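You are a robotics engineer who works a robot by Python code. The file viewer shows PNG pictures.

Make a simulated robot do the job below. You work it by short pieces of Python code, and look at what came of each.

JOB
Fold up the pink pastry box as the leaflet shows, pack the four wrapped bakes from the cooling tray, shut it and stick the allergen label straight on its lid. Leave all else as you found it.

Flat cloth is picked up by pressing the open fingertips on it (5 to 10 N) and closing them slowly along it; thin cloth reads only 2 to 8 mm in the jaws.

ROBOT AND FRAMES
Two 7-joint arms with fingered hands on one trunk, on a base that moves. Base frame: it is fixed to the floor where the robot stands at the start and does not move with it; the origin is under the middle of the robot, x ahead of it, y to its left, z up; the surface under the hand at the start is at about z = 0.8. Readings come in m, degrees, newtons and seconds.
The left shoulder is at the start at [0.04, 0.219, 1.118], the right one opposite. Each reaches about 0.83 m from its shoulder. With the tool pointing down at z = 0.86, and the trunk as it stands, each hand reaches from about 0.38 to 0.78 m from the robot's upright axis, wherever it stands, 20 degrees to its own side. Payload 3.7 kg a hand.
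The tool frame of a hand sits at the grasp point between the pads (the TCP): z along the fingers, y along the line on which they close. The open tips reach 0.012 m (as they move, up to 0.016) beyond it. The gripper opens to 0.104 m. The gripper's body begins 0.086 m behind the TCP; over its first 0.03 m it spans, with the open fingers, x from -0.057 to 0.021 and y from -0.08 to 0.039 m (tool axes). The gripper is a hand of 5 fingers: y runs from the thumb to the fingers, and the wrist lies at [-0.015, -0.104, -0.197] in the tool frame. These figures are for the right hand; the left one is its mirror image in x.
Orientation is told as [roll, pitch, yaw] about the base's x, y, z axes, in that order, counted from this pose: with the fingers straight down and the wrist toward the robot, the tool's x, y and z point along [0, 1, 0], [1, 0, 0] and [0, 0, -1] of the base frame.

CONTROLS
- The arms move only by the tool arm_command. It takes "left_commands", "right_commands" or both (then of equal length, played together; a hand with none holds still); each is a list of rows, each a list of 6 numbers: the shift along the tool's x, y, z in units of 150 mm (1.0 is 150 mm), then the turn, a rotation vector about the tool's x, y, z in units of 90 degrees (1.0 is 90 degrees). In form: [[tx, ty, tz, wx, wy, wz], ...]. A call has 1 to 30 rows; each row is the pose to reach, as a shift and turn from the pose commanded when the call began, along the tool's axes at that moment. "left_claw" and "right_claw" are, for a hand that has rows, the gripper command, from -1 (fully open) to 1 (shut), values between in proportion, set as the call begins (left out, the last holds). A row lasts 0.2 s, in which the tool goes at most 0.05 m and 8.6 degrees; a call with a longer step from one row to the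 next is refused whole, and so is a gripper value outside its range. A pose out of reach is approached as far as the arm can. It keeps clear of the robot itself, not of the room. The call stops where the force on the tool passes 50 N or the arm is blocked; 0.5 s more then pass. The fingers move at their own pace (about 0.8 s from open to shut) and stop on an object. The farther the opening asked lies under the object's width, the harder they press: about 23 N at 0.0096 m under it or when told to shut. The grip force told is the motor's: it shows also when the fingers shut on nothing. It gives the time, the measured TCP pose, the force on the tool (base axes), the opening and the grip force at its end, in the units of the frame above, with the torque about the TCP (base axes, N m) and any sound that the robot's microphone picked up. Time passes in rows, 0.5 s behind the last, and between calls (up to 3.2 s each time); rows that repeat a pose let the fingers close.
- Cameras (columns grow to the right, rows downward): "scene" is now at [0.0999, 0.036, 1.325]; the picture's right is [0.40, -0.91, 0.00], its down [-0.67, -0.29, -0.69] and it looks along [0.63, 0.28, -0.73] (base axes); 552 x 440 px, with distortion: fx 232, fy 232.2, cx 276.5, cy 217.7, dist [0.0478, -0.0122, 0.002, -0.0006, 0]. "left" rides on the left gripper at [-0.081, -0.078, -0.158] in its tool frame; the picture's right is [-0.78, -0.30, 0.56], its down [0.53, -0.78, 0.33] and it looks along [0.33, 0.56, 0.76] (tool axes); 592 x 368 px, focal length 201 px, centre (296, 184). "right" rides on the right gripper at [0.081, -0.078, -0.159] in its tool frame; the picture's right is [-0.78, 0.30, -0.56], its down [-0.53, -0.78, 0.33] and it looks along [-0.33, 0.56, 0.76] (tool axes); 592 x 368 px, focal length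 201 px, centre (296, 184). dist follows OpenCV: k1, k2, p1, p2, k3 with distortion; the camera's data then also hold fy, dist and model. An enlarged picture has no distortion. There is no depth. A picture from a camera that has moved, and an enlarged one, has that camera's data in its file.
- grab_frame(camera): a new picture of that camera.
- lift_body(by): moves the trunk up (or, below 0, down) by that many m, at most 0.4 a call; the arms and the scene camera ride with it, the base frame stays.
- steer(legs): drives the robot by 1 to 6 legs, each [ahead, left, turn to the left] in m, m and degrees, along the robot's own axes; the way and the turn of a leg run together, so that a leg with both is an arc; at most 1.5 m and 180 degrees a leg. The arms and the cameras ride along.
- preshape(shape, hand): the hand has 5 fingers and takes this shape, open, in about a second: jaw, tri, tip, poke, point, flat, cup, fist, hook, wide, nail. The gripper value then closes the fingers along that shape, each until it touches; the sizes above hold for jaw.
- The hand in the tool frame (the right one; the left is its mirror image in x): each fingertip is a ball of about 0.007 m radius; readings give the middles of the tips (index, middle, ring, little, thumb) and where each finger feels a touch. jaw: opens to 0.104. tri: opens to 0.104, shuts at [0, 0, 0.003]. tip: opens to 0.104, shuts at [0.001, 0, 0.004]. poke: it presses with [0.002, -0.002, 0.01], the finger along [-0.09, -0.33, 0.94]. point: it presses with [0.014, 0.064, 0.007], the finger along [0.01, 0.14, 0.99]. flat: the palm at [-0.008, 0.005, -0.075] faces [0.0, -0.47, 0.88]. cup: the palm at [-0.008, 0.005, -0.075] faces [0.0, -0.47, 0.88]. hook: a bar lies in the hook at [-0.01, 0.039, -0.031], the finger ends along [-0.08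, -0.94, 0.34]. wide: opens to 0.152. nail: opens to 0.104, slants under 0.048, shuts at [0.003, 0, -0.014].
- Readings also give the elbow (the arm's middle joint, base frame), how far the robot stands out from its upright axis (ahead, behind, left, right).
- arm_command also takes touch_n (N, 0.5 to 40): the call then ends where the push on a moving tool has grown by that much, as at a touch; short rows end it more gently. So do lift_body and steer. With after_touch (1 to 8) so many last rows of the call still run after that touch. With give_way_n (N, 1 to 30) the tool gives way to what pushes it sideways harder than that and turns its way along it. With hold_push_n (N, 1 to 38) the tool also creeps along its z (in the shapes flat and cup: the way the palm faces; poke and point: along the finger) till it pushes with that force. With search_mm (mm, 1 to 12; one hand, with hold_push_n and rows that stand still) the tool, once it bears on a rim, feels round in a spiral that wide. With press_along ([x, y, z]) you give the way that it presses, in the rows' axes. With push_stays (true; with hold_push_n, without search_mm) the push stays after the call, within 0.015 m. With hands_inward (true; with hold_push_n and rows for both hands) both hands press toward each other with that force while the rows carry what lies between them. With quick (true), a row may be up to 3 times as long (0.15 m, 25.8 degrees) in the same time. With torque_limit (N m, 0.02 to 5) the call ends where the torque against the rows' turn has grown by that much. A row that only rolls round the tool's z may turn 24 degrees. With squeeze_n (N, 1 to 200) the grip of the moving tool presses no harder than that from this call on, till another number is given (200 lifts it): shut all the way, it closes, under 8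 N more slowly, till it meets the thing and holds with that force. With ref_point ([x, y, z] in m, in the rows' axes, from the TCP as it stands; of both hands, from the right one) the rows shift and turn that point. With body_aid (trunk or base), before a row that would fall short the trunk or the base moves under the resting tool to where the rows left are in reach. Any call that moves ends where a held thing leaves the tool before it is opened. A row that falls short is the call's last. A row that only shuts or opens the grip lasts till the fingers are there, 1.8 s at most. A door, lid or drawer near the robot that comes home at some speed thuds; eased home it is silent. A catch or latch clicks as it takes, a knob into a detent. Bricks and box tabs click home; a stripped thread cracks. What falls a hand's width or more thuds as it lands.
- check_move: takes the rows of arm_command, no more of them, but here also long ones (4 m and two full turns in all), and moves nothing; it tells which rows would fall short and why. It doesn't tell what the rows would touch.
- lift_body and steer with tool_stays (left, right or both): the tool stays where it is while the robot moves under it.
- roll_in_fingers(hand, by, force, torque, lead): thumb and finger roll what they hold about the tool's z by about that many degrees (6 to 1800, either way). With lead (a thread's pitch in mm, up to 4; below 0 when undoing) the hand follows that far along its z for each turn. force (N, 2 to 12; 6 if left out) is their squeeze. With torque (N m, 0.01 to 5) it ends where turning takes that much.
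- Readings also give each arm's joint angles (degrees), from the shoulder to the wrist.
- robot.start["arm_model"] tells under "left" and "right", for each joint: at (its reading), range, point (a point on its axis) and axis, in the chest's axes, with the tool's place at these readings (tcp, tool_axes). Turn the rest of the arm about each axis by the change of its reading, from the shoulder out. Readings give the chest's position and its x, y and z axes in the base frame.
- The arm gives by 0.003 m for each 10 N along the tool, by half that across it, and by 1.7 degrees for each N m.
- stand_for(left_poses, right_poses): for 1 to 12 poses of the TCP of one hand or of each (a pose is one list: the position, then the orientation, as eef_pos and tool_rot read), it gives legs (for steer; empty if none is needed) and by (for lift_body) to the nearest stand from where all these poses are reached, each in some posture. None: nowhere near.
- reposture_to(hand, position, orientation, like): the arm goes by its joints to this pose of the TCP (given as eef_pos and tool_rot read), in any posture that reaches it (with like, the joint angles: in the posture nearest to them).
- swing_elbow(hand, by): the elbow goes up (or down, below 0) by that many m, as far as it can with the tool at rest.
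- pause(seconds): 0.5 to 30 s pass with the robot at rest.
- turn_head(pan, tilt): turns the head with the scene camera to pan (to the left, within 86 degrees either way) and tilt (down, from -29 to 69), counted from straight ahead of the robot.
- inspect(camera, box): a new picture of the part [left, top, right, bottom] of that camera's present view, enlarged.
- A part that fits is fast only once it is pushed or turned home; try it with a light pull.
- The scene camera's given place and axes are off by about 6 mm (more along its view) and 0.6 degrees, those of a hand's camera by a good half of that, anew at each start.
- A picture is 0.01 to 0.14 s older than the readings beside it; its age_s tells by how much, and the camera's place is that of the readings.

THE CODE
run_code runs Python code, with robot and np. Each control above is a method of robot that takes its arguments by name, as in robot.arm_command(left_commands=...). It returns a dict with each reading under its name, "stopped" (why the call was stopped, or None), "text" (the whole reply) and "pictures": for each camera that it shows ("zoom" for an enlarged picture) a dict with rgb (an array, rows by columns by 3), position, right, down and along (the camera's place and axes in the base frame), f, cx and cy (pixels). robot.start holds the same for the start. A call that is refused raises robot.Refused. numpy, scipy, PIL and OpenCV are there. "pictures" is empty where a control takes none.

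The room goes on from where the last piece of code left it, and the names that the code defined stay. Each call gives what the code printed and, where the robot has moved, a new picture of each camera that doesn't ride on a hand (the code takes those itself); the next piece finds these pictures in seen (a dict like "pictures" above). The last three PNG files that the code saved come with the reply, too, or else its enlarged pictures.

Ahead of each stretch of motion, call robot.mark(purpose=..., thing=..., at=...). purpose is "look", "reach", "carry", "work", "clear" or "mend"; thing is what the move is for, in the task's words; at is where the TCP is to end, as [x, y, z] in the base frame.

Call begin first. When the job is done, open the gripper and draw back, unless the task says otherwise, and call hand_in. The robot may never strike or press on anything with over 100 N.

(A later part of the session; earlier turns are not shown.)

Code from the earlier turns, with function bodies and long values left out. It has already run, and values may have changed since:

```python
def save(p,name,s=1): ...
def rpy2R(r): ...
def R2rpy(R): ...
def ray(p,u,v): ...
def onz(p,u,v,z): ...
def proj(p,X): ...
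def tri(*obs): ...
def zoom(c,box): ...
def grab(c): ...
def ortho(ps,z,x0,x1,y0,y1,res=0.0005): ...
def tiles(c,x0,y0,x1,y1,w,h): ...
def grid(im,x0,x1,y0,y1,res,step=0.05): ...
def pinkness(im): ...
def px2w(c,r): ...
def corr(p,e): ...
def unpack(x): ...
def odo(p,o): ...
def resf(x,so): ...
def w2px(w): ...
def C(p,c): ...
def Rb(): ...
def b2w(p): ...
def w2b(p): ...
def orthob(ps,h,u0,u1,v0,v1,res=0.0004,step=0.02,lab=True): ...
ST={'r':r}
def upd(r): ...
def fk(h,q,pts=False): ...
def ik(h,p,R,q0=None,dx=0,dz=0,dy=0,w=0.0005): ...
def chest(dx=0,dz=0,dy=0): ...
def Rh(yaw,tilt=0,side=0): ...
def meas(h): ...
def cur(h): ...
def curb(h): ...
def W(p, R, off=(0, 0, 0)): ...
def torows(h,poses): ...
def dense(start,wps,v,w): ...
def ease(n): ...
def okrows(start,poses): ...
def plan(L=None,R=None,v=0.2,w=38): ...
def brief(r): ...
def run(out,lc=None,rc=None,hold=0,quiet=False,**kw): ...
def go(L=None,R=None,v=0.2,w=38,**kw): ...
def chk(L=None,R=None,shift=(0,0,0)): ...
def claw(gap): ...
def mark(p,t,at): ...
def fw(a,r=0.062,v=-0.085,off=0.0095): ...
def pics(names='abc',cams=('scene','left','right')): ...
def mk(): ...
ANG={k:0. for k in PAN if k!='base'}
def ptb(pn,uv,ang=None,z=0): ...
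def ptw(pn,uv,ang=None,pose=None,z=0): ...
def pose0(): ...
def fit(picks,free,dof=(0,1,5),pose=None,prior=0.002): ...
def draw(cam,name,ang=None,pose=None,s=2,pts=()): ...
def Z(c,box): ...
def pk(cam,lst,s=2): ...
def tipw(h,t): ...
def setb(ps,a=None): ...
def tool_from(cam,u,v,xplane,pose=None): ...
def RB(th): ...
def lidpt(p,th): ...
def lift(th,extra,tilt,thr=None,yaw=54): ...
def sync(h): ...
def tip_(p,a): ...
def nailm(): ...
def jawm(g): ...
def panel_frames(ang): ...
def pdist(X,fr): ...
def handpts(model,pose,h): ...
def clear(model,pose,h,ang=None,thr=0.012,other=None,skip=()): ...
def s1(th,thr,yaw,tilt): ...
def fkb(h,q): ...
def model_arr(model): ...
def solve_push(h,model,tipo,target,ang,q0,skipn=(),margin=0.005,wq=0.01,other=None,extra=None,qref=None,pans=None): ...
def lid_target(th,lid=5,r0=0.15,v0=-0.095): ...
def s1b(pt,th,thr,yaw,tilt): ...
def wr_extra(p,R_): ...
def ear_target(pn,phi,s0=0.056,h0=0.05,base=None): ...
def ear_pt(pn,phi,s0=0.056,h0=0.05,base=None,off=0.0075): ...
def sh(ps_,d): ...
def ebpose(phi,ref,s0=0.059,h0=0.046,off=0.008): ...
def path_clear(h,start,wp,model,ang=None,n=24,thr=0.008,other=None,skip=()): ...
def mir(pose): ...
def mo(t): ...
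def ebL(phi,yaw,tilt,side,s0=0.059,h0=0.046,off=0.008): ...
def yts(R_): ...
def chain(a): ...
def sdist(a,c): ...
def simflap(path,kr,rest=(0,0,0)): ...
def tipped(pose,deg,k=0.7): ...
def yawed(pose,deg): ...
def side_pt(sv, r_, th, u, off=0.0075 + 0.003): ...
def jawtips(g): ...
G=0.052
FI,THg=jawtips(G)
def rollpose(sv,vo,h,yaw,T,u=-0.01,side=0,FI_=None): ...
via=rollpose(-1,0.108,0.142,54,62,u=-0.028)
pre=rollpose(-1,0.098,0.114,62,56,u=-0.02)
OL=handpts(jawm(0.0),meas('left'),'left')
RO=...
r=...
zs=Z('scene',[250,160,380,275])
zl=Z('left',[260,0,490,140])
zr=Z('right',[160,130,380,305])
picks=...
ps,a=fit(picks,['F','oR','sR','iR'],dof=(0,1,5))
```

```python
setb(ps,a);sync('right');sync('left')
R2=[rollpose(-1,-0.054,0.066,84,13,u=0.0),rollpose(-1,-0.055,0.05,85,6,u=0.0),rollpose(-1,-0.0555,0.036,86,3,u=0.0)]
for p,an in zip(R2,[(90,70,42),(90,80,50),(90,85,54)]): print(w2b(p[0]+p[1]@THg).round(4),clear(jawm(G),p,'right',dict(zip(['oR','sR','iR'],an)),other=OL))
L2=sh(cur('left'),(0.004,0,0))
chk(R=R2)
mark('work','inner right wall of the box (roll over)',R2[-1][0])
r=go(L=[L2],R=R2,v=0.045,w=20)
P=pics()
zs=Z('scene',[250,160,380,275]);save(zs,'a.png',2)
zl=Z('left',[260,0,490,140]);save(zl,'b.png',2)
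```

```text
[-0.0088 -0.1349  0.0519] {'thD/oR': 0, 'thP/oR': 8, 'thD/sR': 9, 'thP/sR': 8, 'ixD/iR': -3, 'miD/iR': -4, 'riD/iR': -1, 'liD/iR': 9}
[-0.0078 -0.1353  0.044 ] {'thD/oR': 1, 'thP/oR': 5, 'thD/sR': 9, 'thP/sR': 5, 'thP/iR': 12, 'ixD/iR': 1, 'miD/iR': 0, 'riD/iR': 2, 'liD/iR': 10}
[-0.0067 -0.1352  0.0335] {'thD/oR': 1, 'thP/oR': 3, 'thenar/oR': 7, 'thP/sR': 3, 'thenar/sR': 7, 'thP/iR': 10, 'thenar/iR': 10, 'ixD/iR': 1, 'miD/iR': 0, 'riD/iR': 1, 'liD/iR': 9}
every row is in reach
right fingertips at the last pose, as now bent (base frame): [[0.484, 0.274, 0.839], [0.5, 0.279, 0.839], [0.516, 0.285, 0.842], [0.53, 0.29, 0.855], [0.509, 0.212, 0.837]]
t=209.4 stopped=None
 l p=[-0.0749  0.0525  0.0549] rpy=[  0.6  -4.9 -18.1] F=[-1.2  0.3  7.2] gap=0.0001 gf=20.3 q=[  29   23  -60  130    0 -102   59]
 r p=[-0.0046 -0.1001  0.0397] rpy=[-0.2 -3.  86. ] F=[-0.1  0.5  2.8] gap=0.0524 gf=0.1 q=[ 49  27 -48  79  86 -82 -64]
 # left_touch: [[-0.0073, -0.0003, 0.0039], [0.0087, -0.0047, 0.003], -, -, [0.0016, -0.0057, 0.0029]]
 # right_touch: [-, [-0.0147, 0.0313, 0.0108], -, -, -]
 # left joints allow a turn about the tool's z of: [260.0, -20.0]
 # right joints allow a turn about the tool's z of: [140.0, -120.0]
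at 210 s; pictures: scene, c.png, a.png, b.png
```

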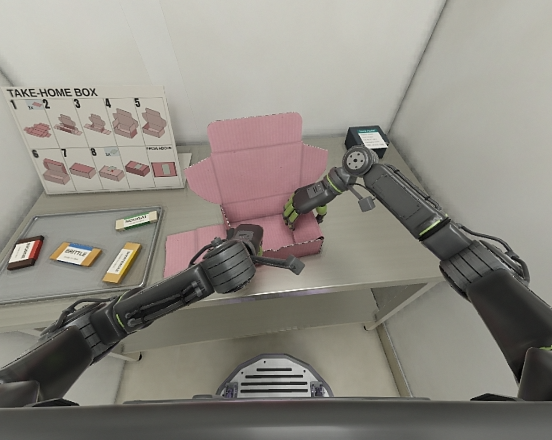

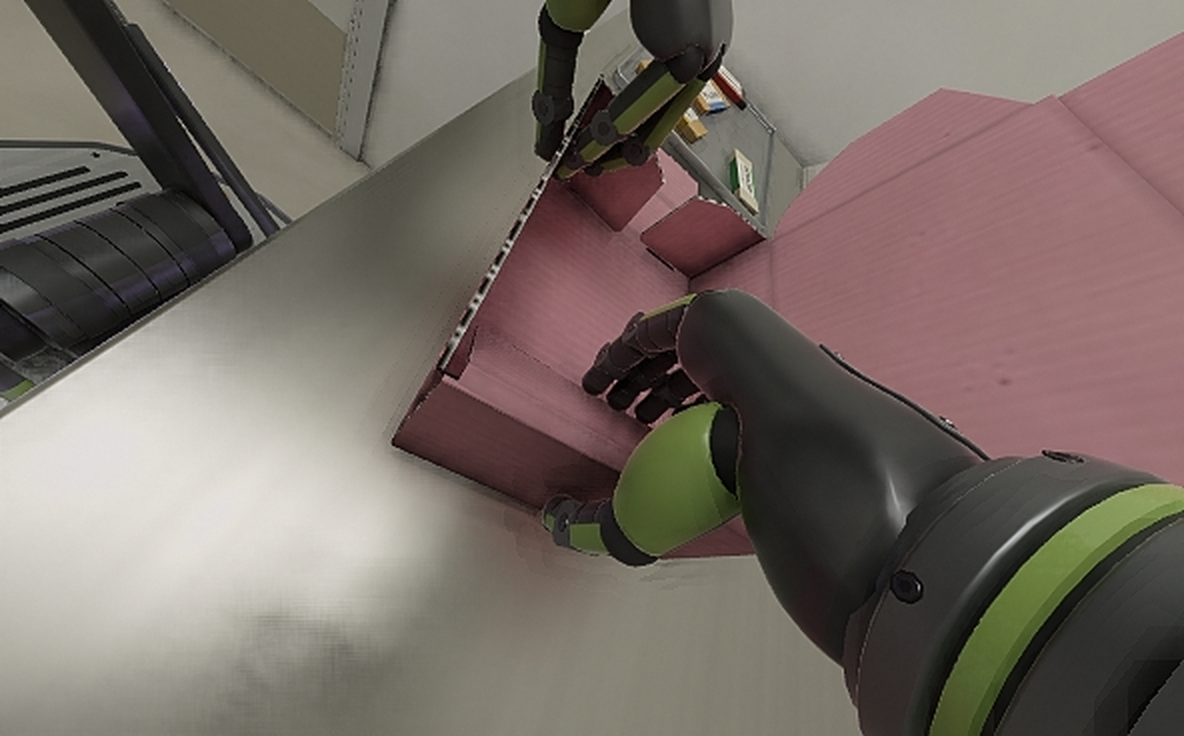

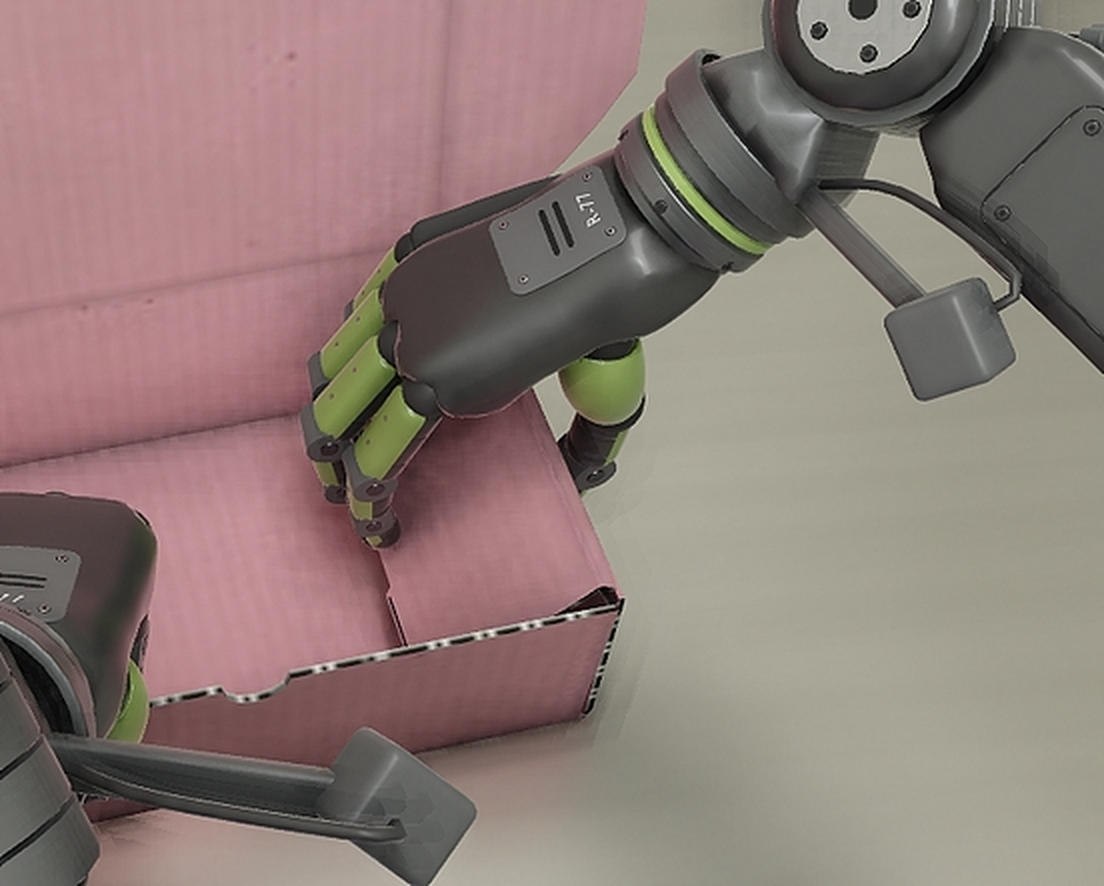

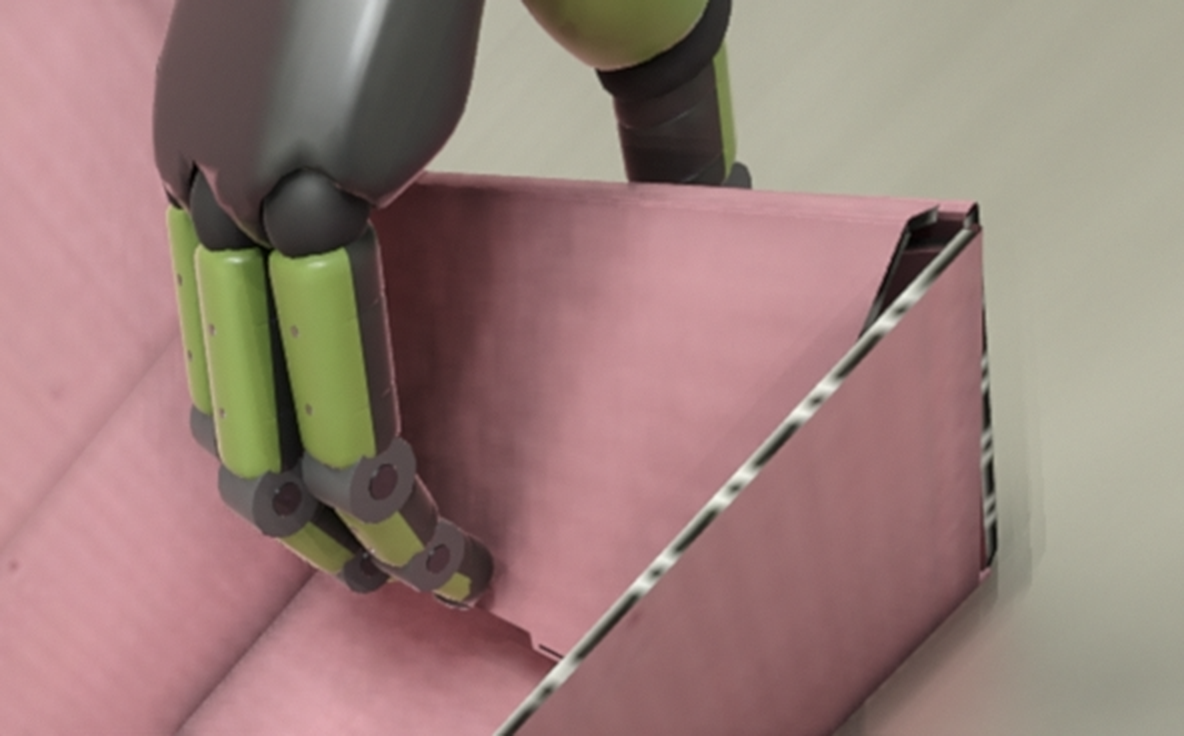

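```python
sync('right');print(w2b(cur('right')[0]))
Rp=Rh(86,3)
c1=W([-0.004,-0.1145,0.038],Rp);c1b=W([-0.004,-0.1145,0.035],Rp)
mark('work','inner right wall of the box (pinch till the tabs click)',c1b[0])
r=run({'right':[c1,c1b]},rc=claw(0.024),squeeze_n=23)
P=pics()
zs=Z('scene',[250,160,380,275]);save(zs,'a.png',2)
zl=Z('left',[260,0,490,140]);save(zl,'b.png',2)
print(w2b(tipw('right',ST['r']['right_fingertips'][4])),w2b(tipw('right',ST['r']['right_fingertips'][1])))
```

```text
[-0.0045 -0.1016  0.038 ]
t=210.4 stopped=None
 l p=[-0.0745  0.0521  0.0548] rpy=[  0.6  -4.9 -18.1] F=[ 0.4 -1.   6. ] gap=0.0001 gf=19.7 q=[  29   23  -60  130    0 -102   59]
 r p=[-0.0039 -0.113   0.0344] rpy=[ 0.4 -3.  86. ] F=[-0.4  0.9  0. ] gap=0.0392 gf=6.2 q=[ 49  27 -48  77  87 -83 -67]
 # left_touch: [[-0.0069, 0.0003, 0.0038], [0.0085, -0.0038, 0.0031], [0.0256, -0.0092, -0.0013], -, [0.0013, -0.0057, 0.0039]]
 # right_touch: [[0.0063, 0.0219, 0.0059], -, [-0.0274, 0.0213, 0.0028], -, [0.001, -0.016, 0.0026]]
 # right joints allow a turn about the tool's z of: [160.0, -110.0]
[-0.0055 -0.1361  0.0306] [ 0.0094 -0.0858  0.0326]
at 210 s; pictures: scene, c.png, a.png, b.png
```

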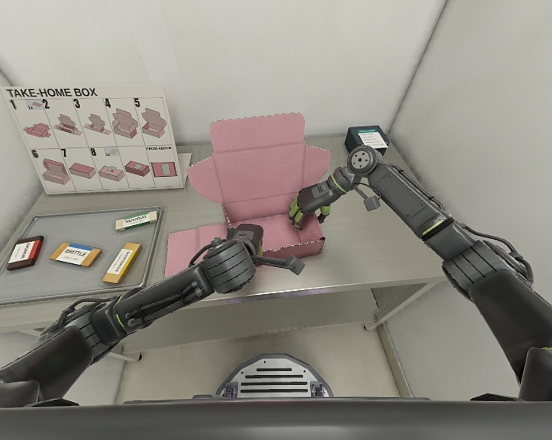

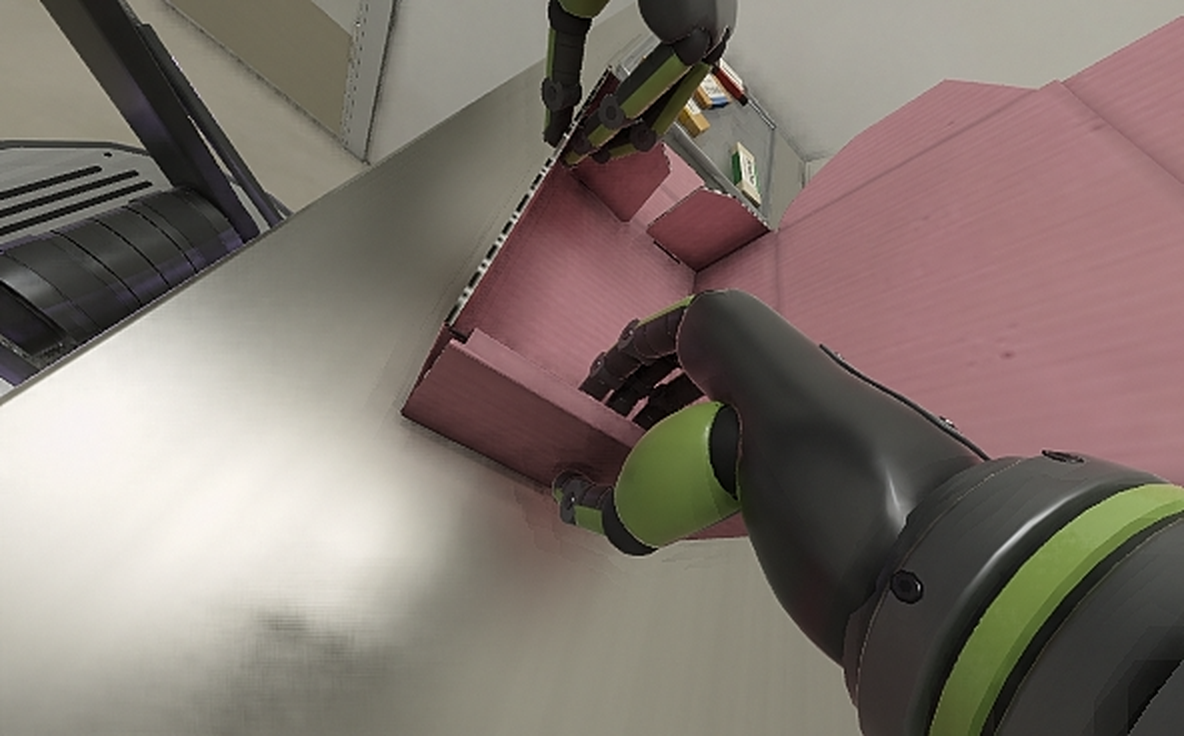

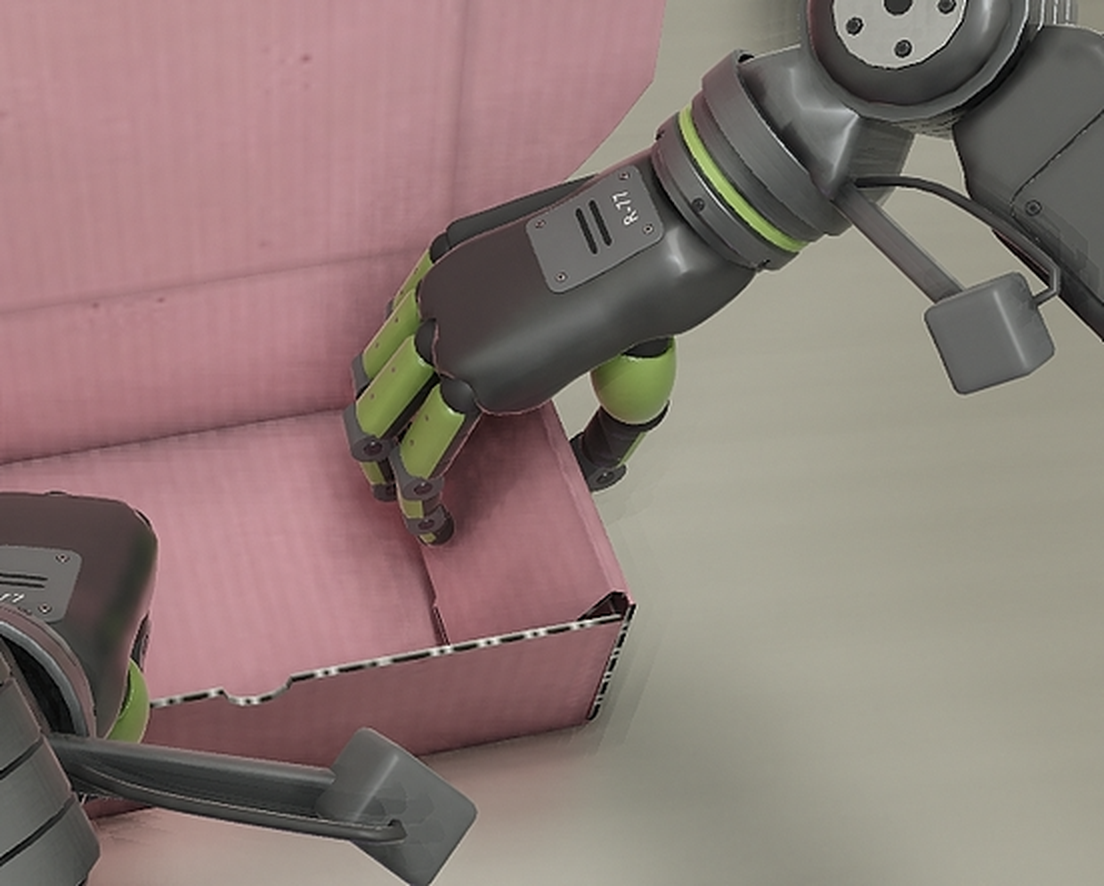

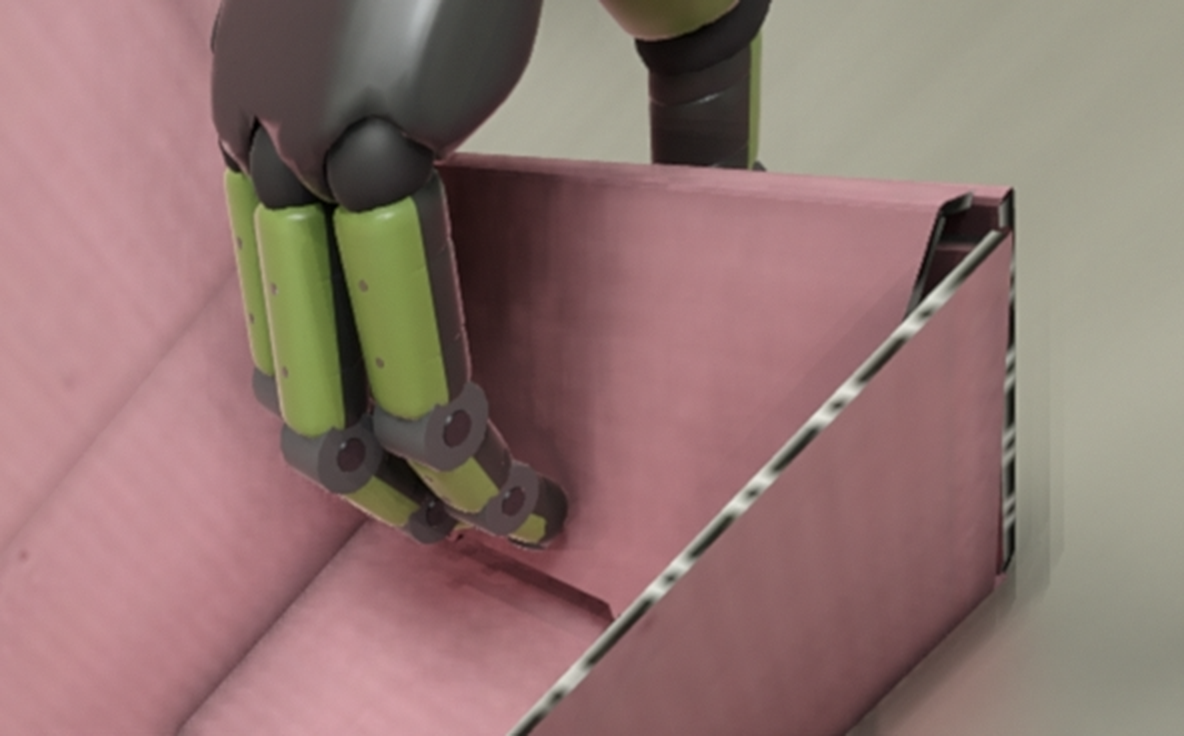

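```python
c2=W([-0.004,-0.1185,0.033],Rp);c3=W([-0.004,-0.1205,0.032],Rp)
r=run({'right':[c2,c3,c3,c3]},rc=1,squeeze_n=23)
print(r['text'][-400:])
P=pics()
zs=Z('scene',[250,160,380,275]);save(zs,'a.png',2)
zl=Z('left',[260,0,490,140]);save(zl,'b.png',2)
print(w2b(tipw('right',ST['r']['right_fingertips'][4])),w2b(tipw('right',ST['r']['right_fingertips'][1])))
```

```text
t=211.8 stopped=None
 l p=[-0.0746  0.052   0.0548] rpy=[  0.6  -4.9 -18.1] F=[ 0.3 -0.8  6.8] gap=0.0001 gf=19.6 q=[  29   23  -60  130    0 -102   59]
 r p=[-0.005  -0.1189  0.0312] rpy=[ 0.4 -3.  86.1] F=[-0.2  1.4  0.9] gap=0.0280 gf=17.4 q=[ 49  28 -47  76  87 -83 -68]
 # left_mean force: [0.65, -1.02, 6.63]
 # left_touch: [[-0.0071, -0.0009, 0.004], [0.0088, -0.0044, 0.0032], [0.0247, -0.0088, -0.0018], -, [0.0014, -0.0053, 0.003]]
 # right_mean force: [-0.68, 1.71, 0.77]
 # right_touch: [[0.0053, 0.0167, 0.0057], [-0.0104, 0.0169, 0.0048], [-0.0272, 0.0168, 0.0019], -, [0.0004, -0.01, 0.0011]]
 # right joints allow a turn about the tool's z of: [160.0, -110.0]
-67.5]
right_elbow: [0.3171, -0.0521, 0.9998]
right joints allow a turn about the tool's z of: [160.0, -110.0]
trunk travel left (down, up): [-0.415, 0.056]
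robot x, y, heading: [0.0087, 0.2687, 7.1]
stands out: [0.576, 0.334, 0.397, 0.433]
chest position: [0.0116, 0.2691, 1.178]
chest axes: [[0.9924, 0.1229, -0.0014], [-0.1229, 0.9924, 0.0003], [0.0014, -0.0002, 1.0]]
head pan, tilt: [-0.1, 52.0]
[-0.0072 -0.1339  0.0296] [ 0.0072 -0.0976  0.028 ]
at 212 s; pictures: scene, c.png, a.png, b.png
```

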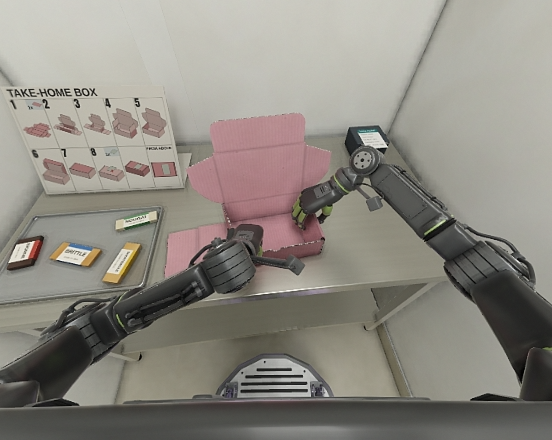

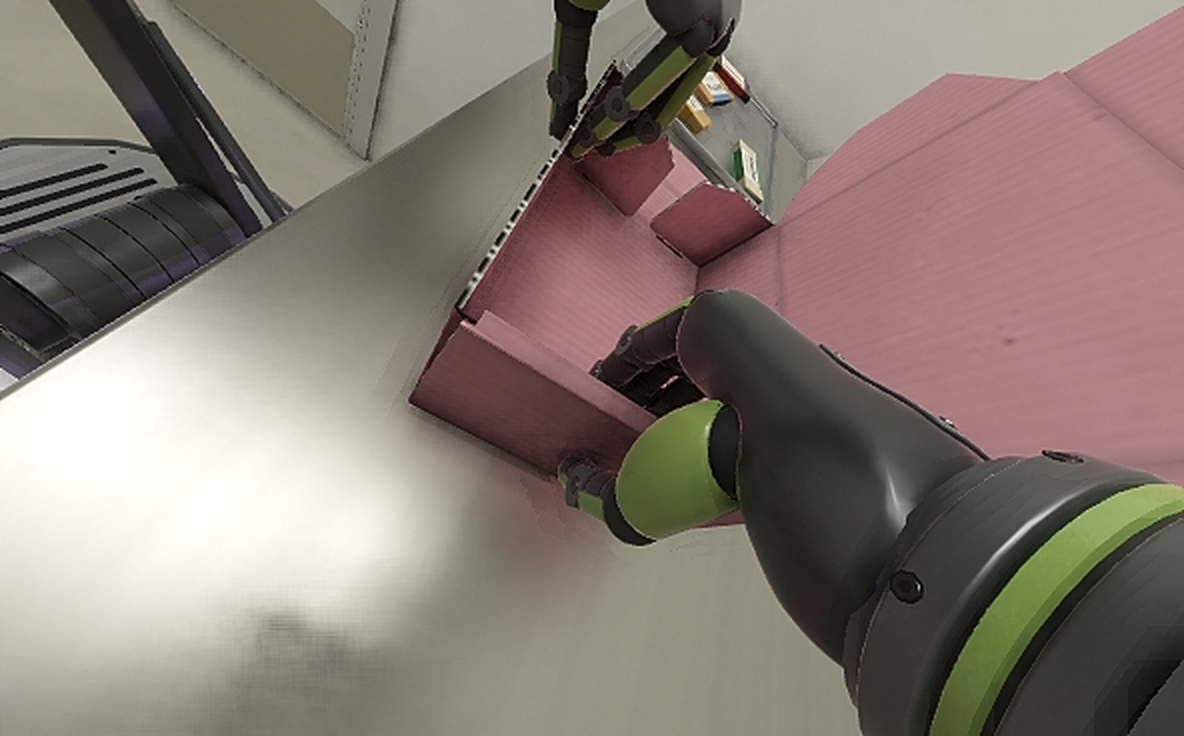

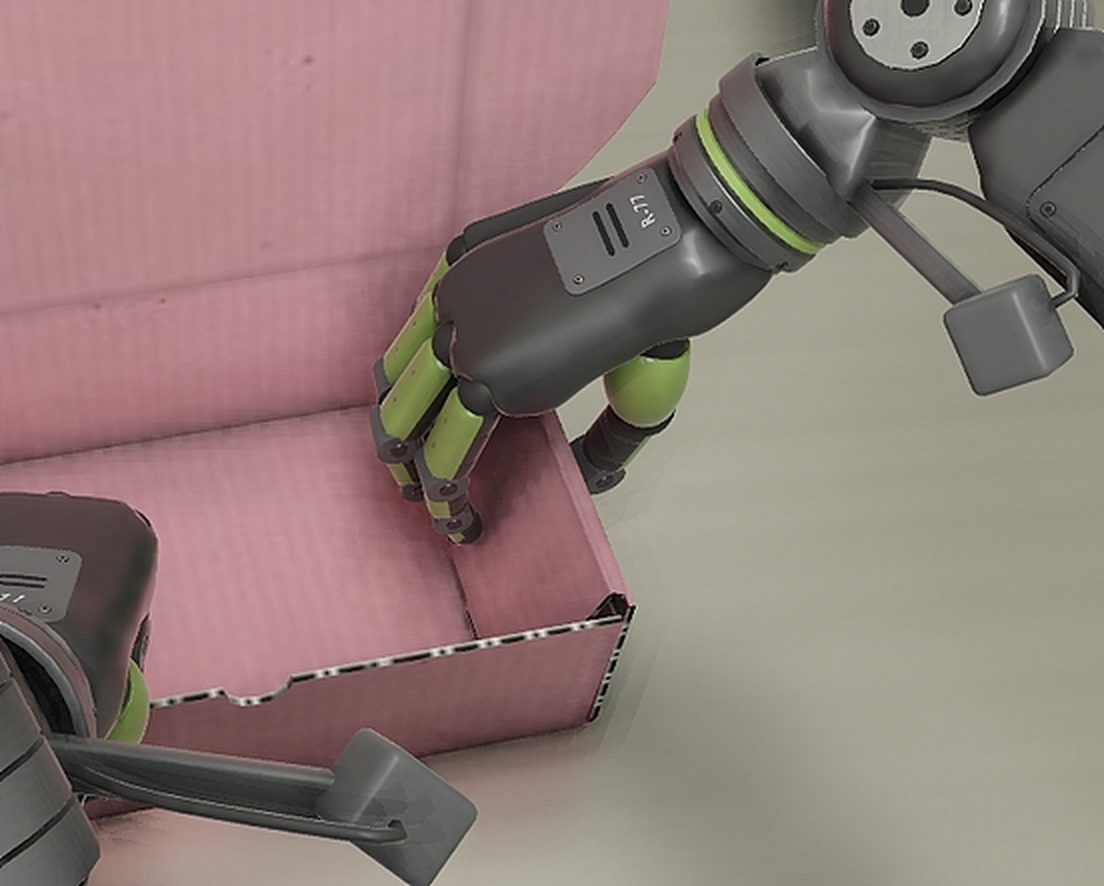

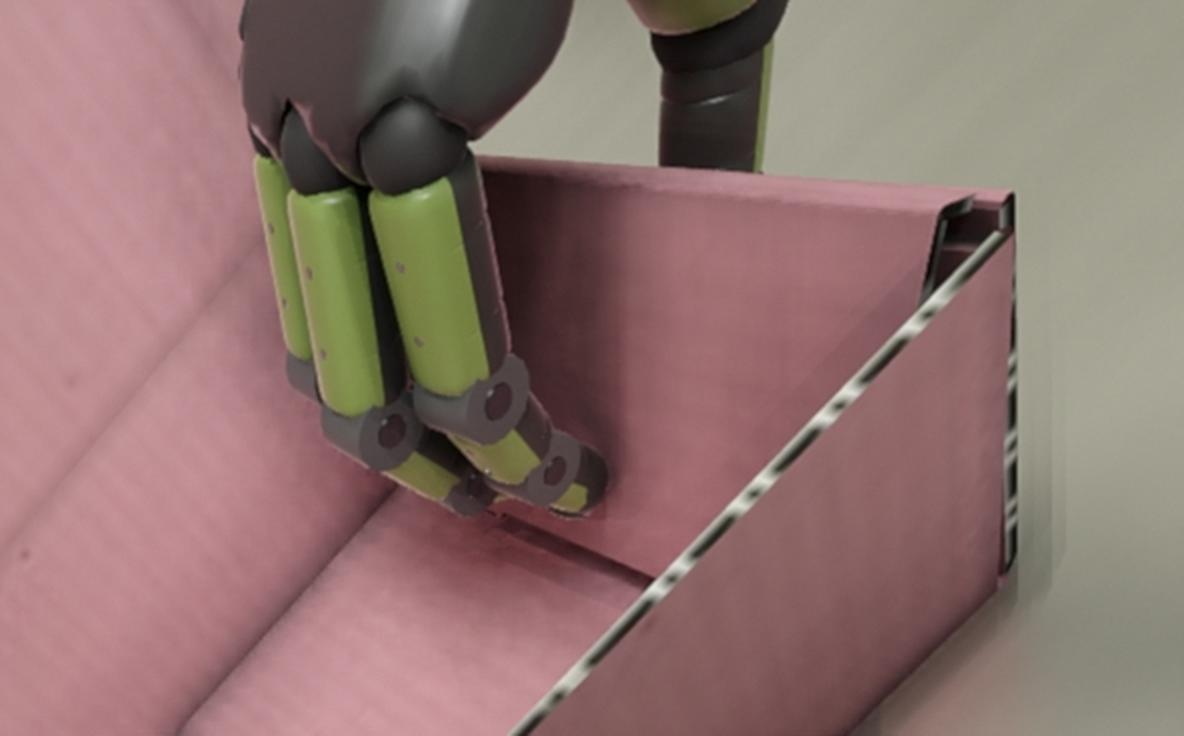

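```python
r=run({'right':[c3,c3,c3]},rc=1,squeeze_n=200)
print(ST['r']['right_fingertips'])
zs=Z('scene',[285,205,345,260]);save(zs,'a.png',2)
zl=Z('left',[310,20,470,130]);save(zl,'b.png',2)
zr=Z('right',[190,130,340,260]);save(zr,'c.png',2)
```

```text
t=213.2 stopped=None
 l p=[-0.0746  0.052   0.0548] rpy=[  0.6  -4.9 -18.1] F=[ 0.  -0.5  7.1] gap=0.0001 gf=20.3 q=[  29   23  -60  130    0 -102   59]
 r p=[-0.0049 -0.1193  0.0314] rpy=[ 0.4 -3.  86.1] F=[0.6 0.7 0.2] gap=0.0223 gf=22.6 q=[ 49  28 -47  76  87 -83 -68]
 # left_mean force: [0.2, -0.63, 6.86]
 # left_touch: [[-0.0065, -0.0002, 0.0036], [0.0091, -0.004, 0.0038], [0.0247, -0.009, -0.0017], -, [0.0002, -0.0054, 0.0028]]
 # right_mean force: [-0.02, 0.91, 0.56]
 # right_touch: [[0.0062, 0.0157, 0.0038], [-0.0112, 0.0153, 0.0044], [-0.0284, 0.0148, 0.0014], [-0.0424, 0.0118, -0.0113], [0.0011, -0.0095, 0.0019]]
 # right joints allow a turn about the tool's z of: [160.0, -110.0]
[[0.0065, 0.0188, 0.004], [-0.0111, 0.0196, 0.0025], [-0.0273, 0.02, 0.0003], [-0.0419, 0.0171, -0.0128], [0.001, -0.0134, 0.0018]]
at 213 s; pictures: scene, a.png, b.png, c.png
```

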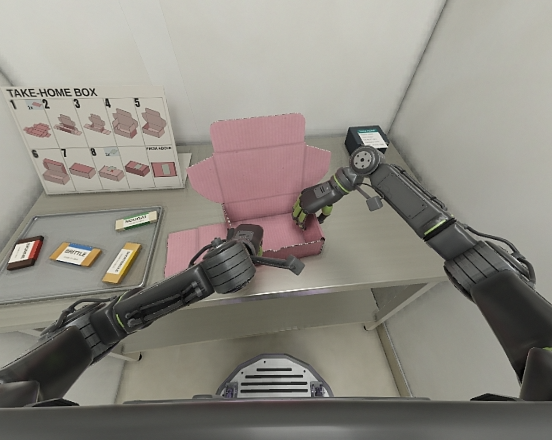

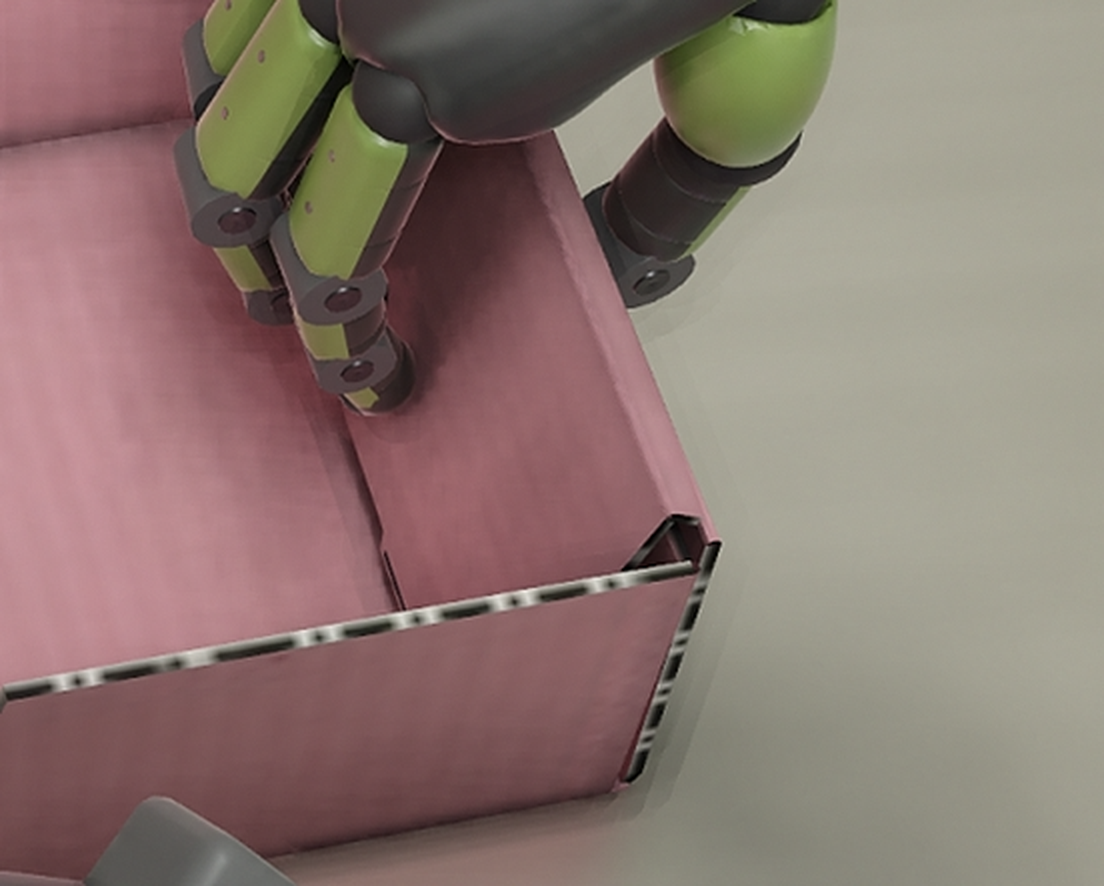

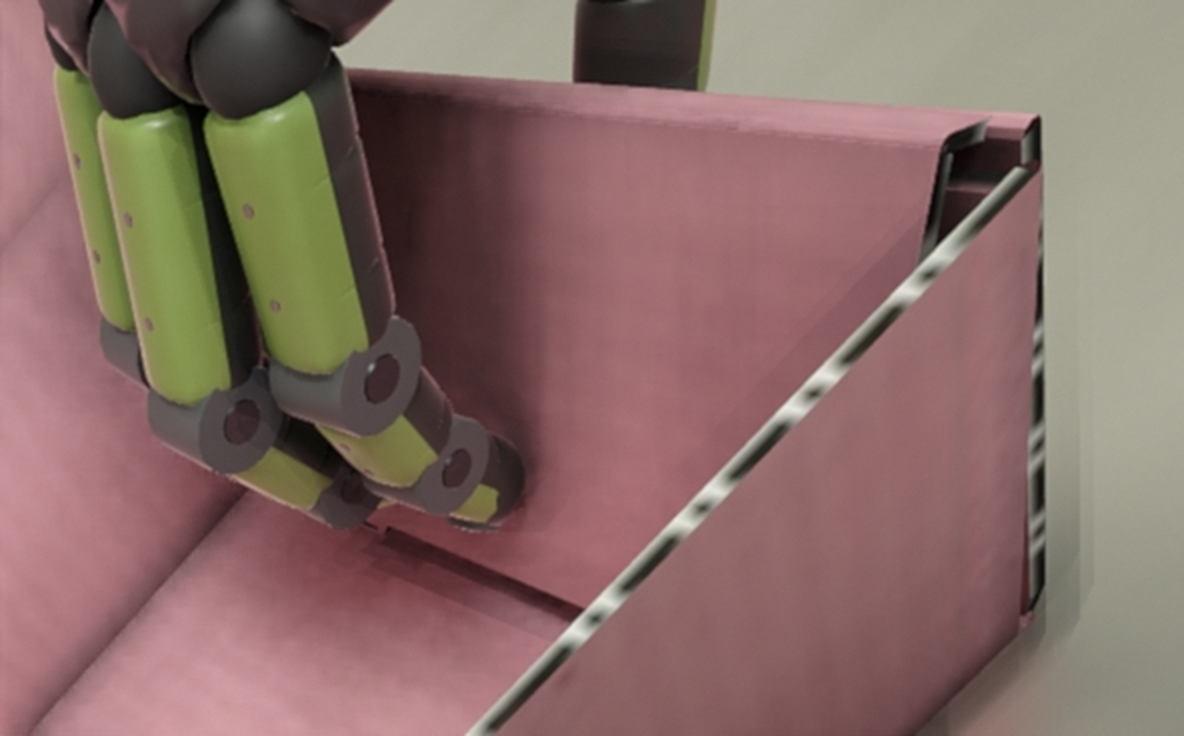

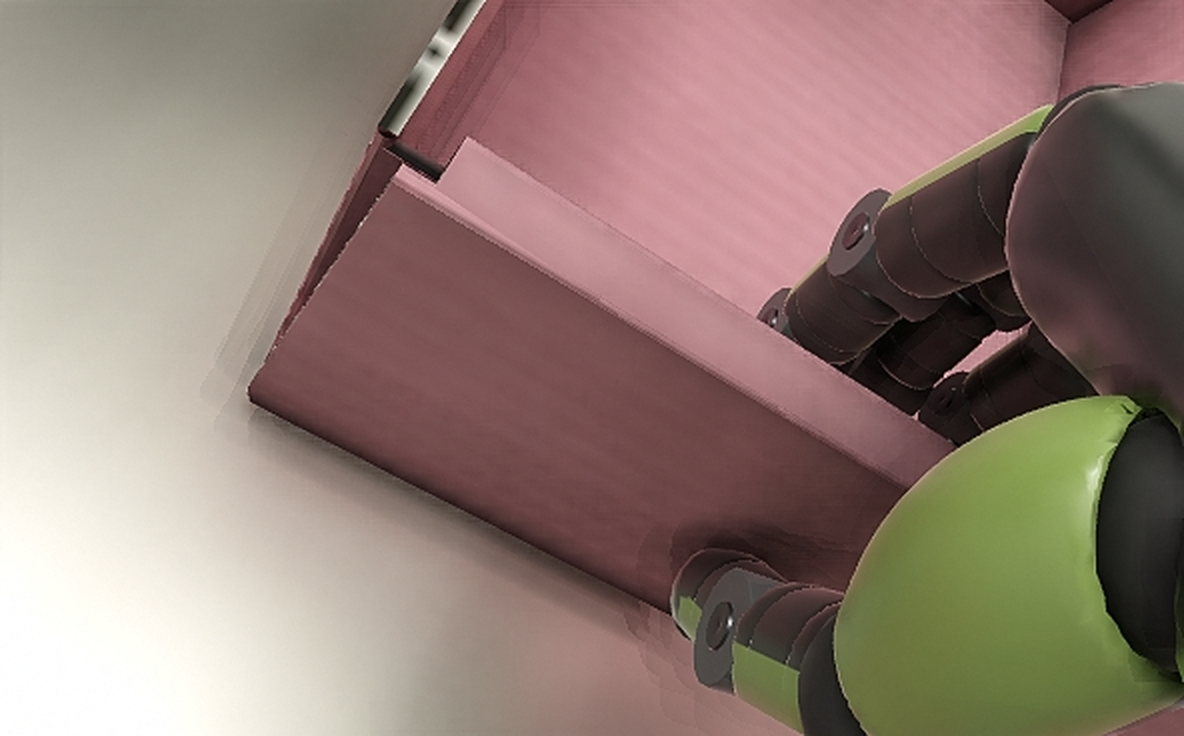

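```python
def pinchpose(h_,T,v=-0.1205,u=-0.004,yaw=86): return W([u,v,h_],Rh(yaw,T))
rows=[pinchpose(0.028,3),pinchpose(0.024,3),pinchpose(0.020,3),pinchpose(0.017,3),pinchpose(0.017,3)]
chk(R=rows+[pinchpose(0.018,10)])
r=run({'right':rows})
print(ST['r']['right_fingertips'])
zs=Z('scene',[285,205,345,260]);save(zs,'a.png',2)
zl=Z('left',[310,20,470,130]);save(zl,'b.png',2)
zr=Z('right',[190,110,340,240]);save(zr,'c.png',2)
```

```text
every row is in reach
right fingertips at the last pose, as now bent (base frame): [[0.494, 0.243, 0.821], [0.511, 0.249, 0.822], [0.528, 0.254, 0.825], [0.543, 0.253, 0.837], [0.51, 0.214, 0.817]]
t=214.6 stopped=None
 l p=[-0.0764  0.0532  0.0545] rpy=[  0.6  -5.1 -18.1] F=[ 1.2 -1.9  5.4] gap=0.0001 gf=20.1 q=[  29   23  -60  130    0 -102   59]
 r p=[-0.004  -0.1196  0.0301] rpy=[-0.2 -3.4 86.3] F=[-4.1 -2.5 20.8] gap=0.0234 gf=23.4 q=[ 49  28 -47  76  87 -82 -69]
 # left_touch: [[-0.0067, -0.0001, 0.0051], [0.0095, -0.0048, 0.0043], [0.0239, -0.0084, -0.0015], -, [0.0008, -0.0054, 0.0027]]
 # right_touch: [[0.0074, 0.0141, 0.0052], [-0.0108, 0.0144, 0.0045], [-0.0288, 0.0142, -0.0005], [-0.0417, 0.0123, -0.0113], [0.0015, -0.0094, 0.0012]]
 # right joints allow a turn about the tool's z of: [150.0, -110.0]
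[[0.0075, 0.0183, 0.0037], [-0.0108, 0.0194, 0.0032], [-0.0275, 0.0188, -0.0013], [-0.0419, 0.0171, -0.0128], [0.0017, -0.0137, 0.0004]]
at 215 s; pictures: scene, a.png, b.png, c.png
```

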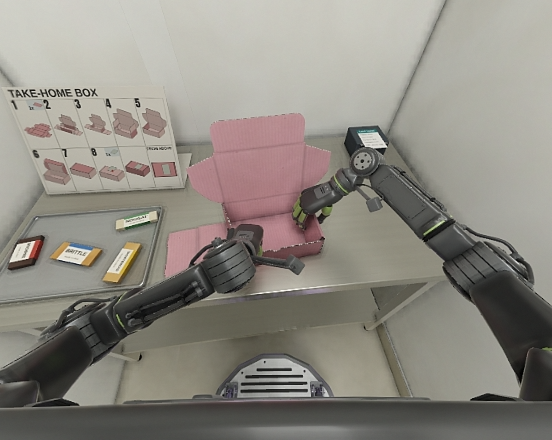

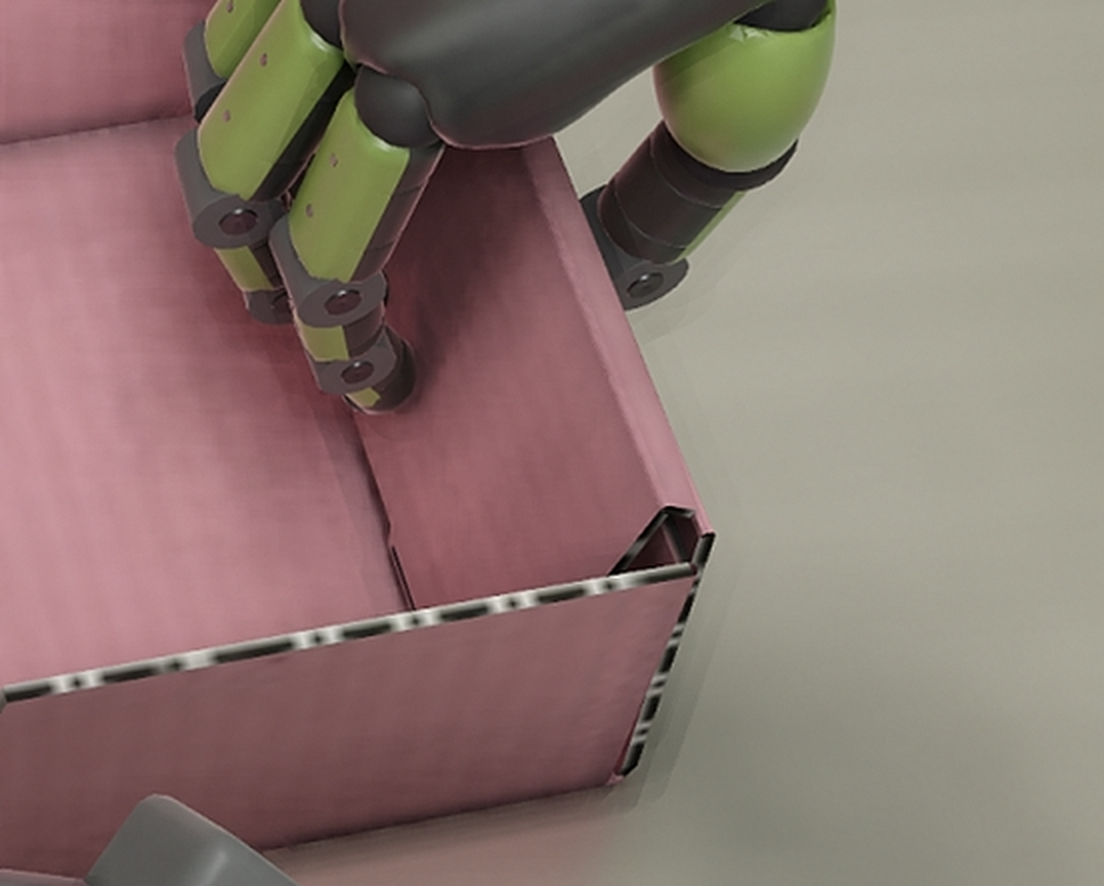

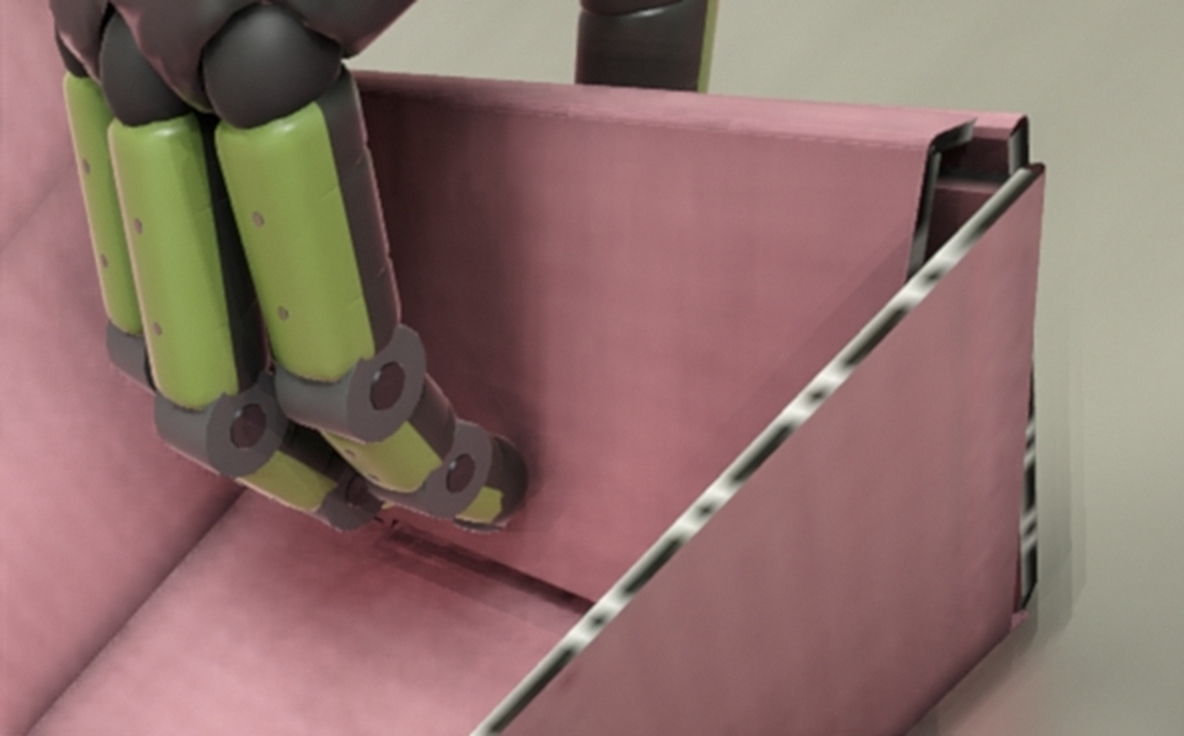

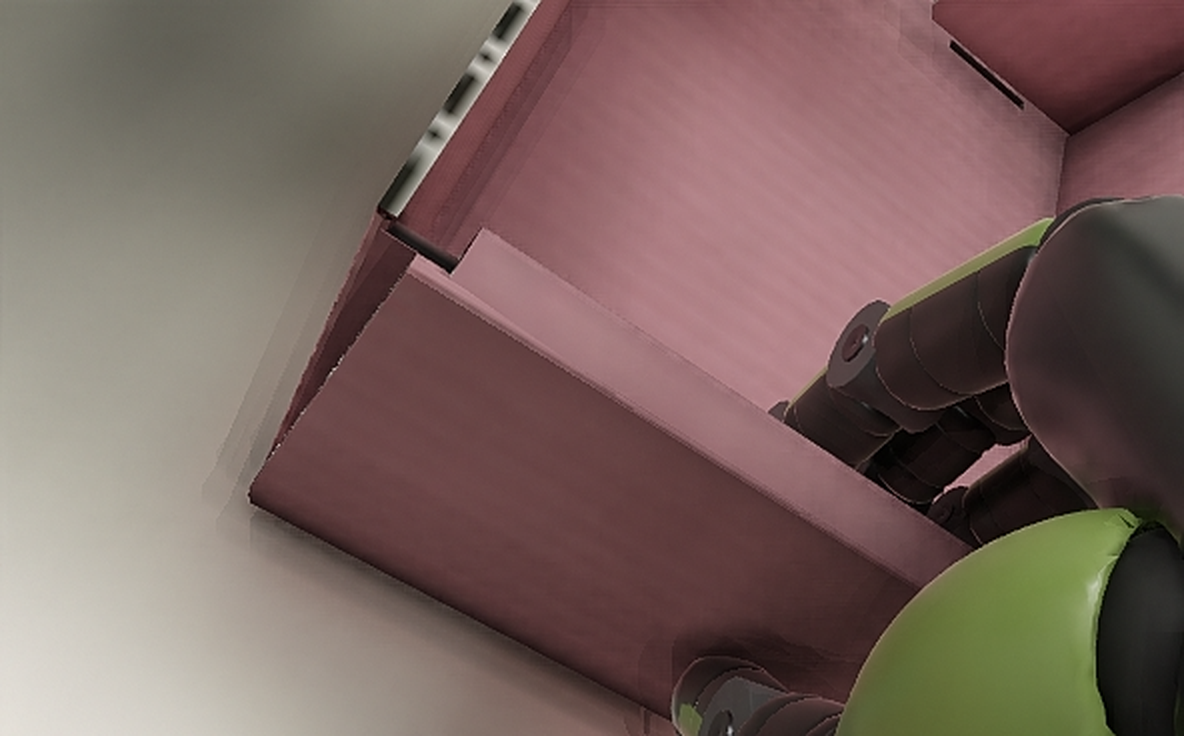

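```python
zs=Z('scene',[200,105,345,265]);save(zs,'a.png',2)
zl=Z('left',[335,65,425,120]);save(zl,'b.png',2)
zs2=Z('scene',[292,220,332,256]);save(zs2,'c.png',2)
```

```text
at 215 s; pictures: a.png, b.png, c.png
```

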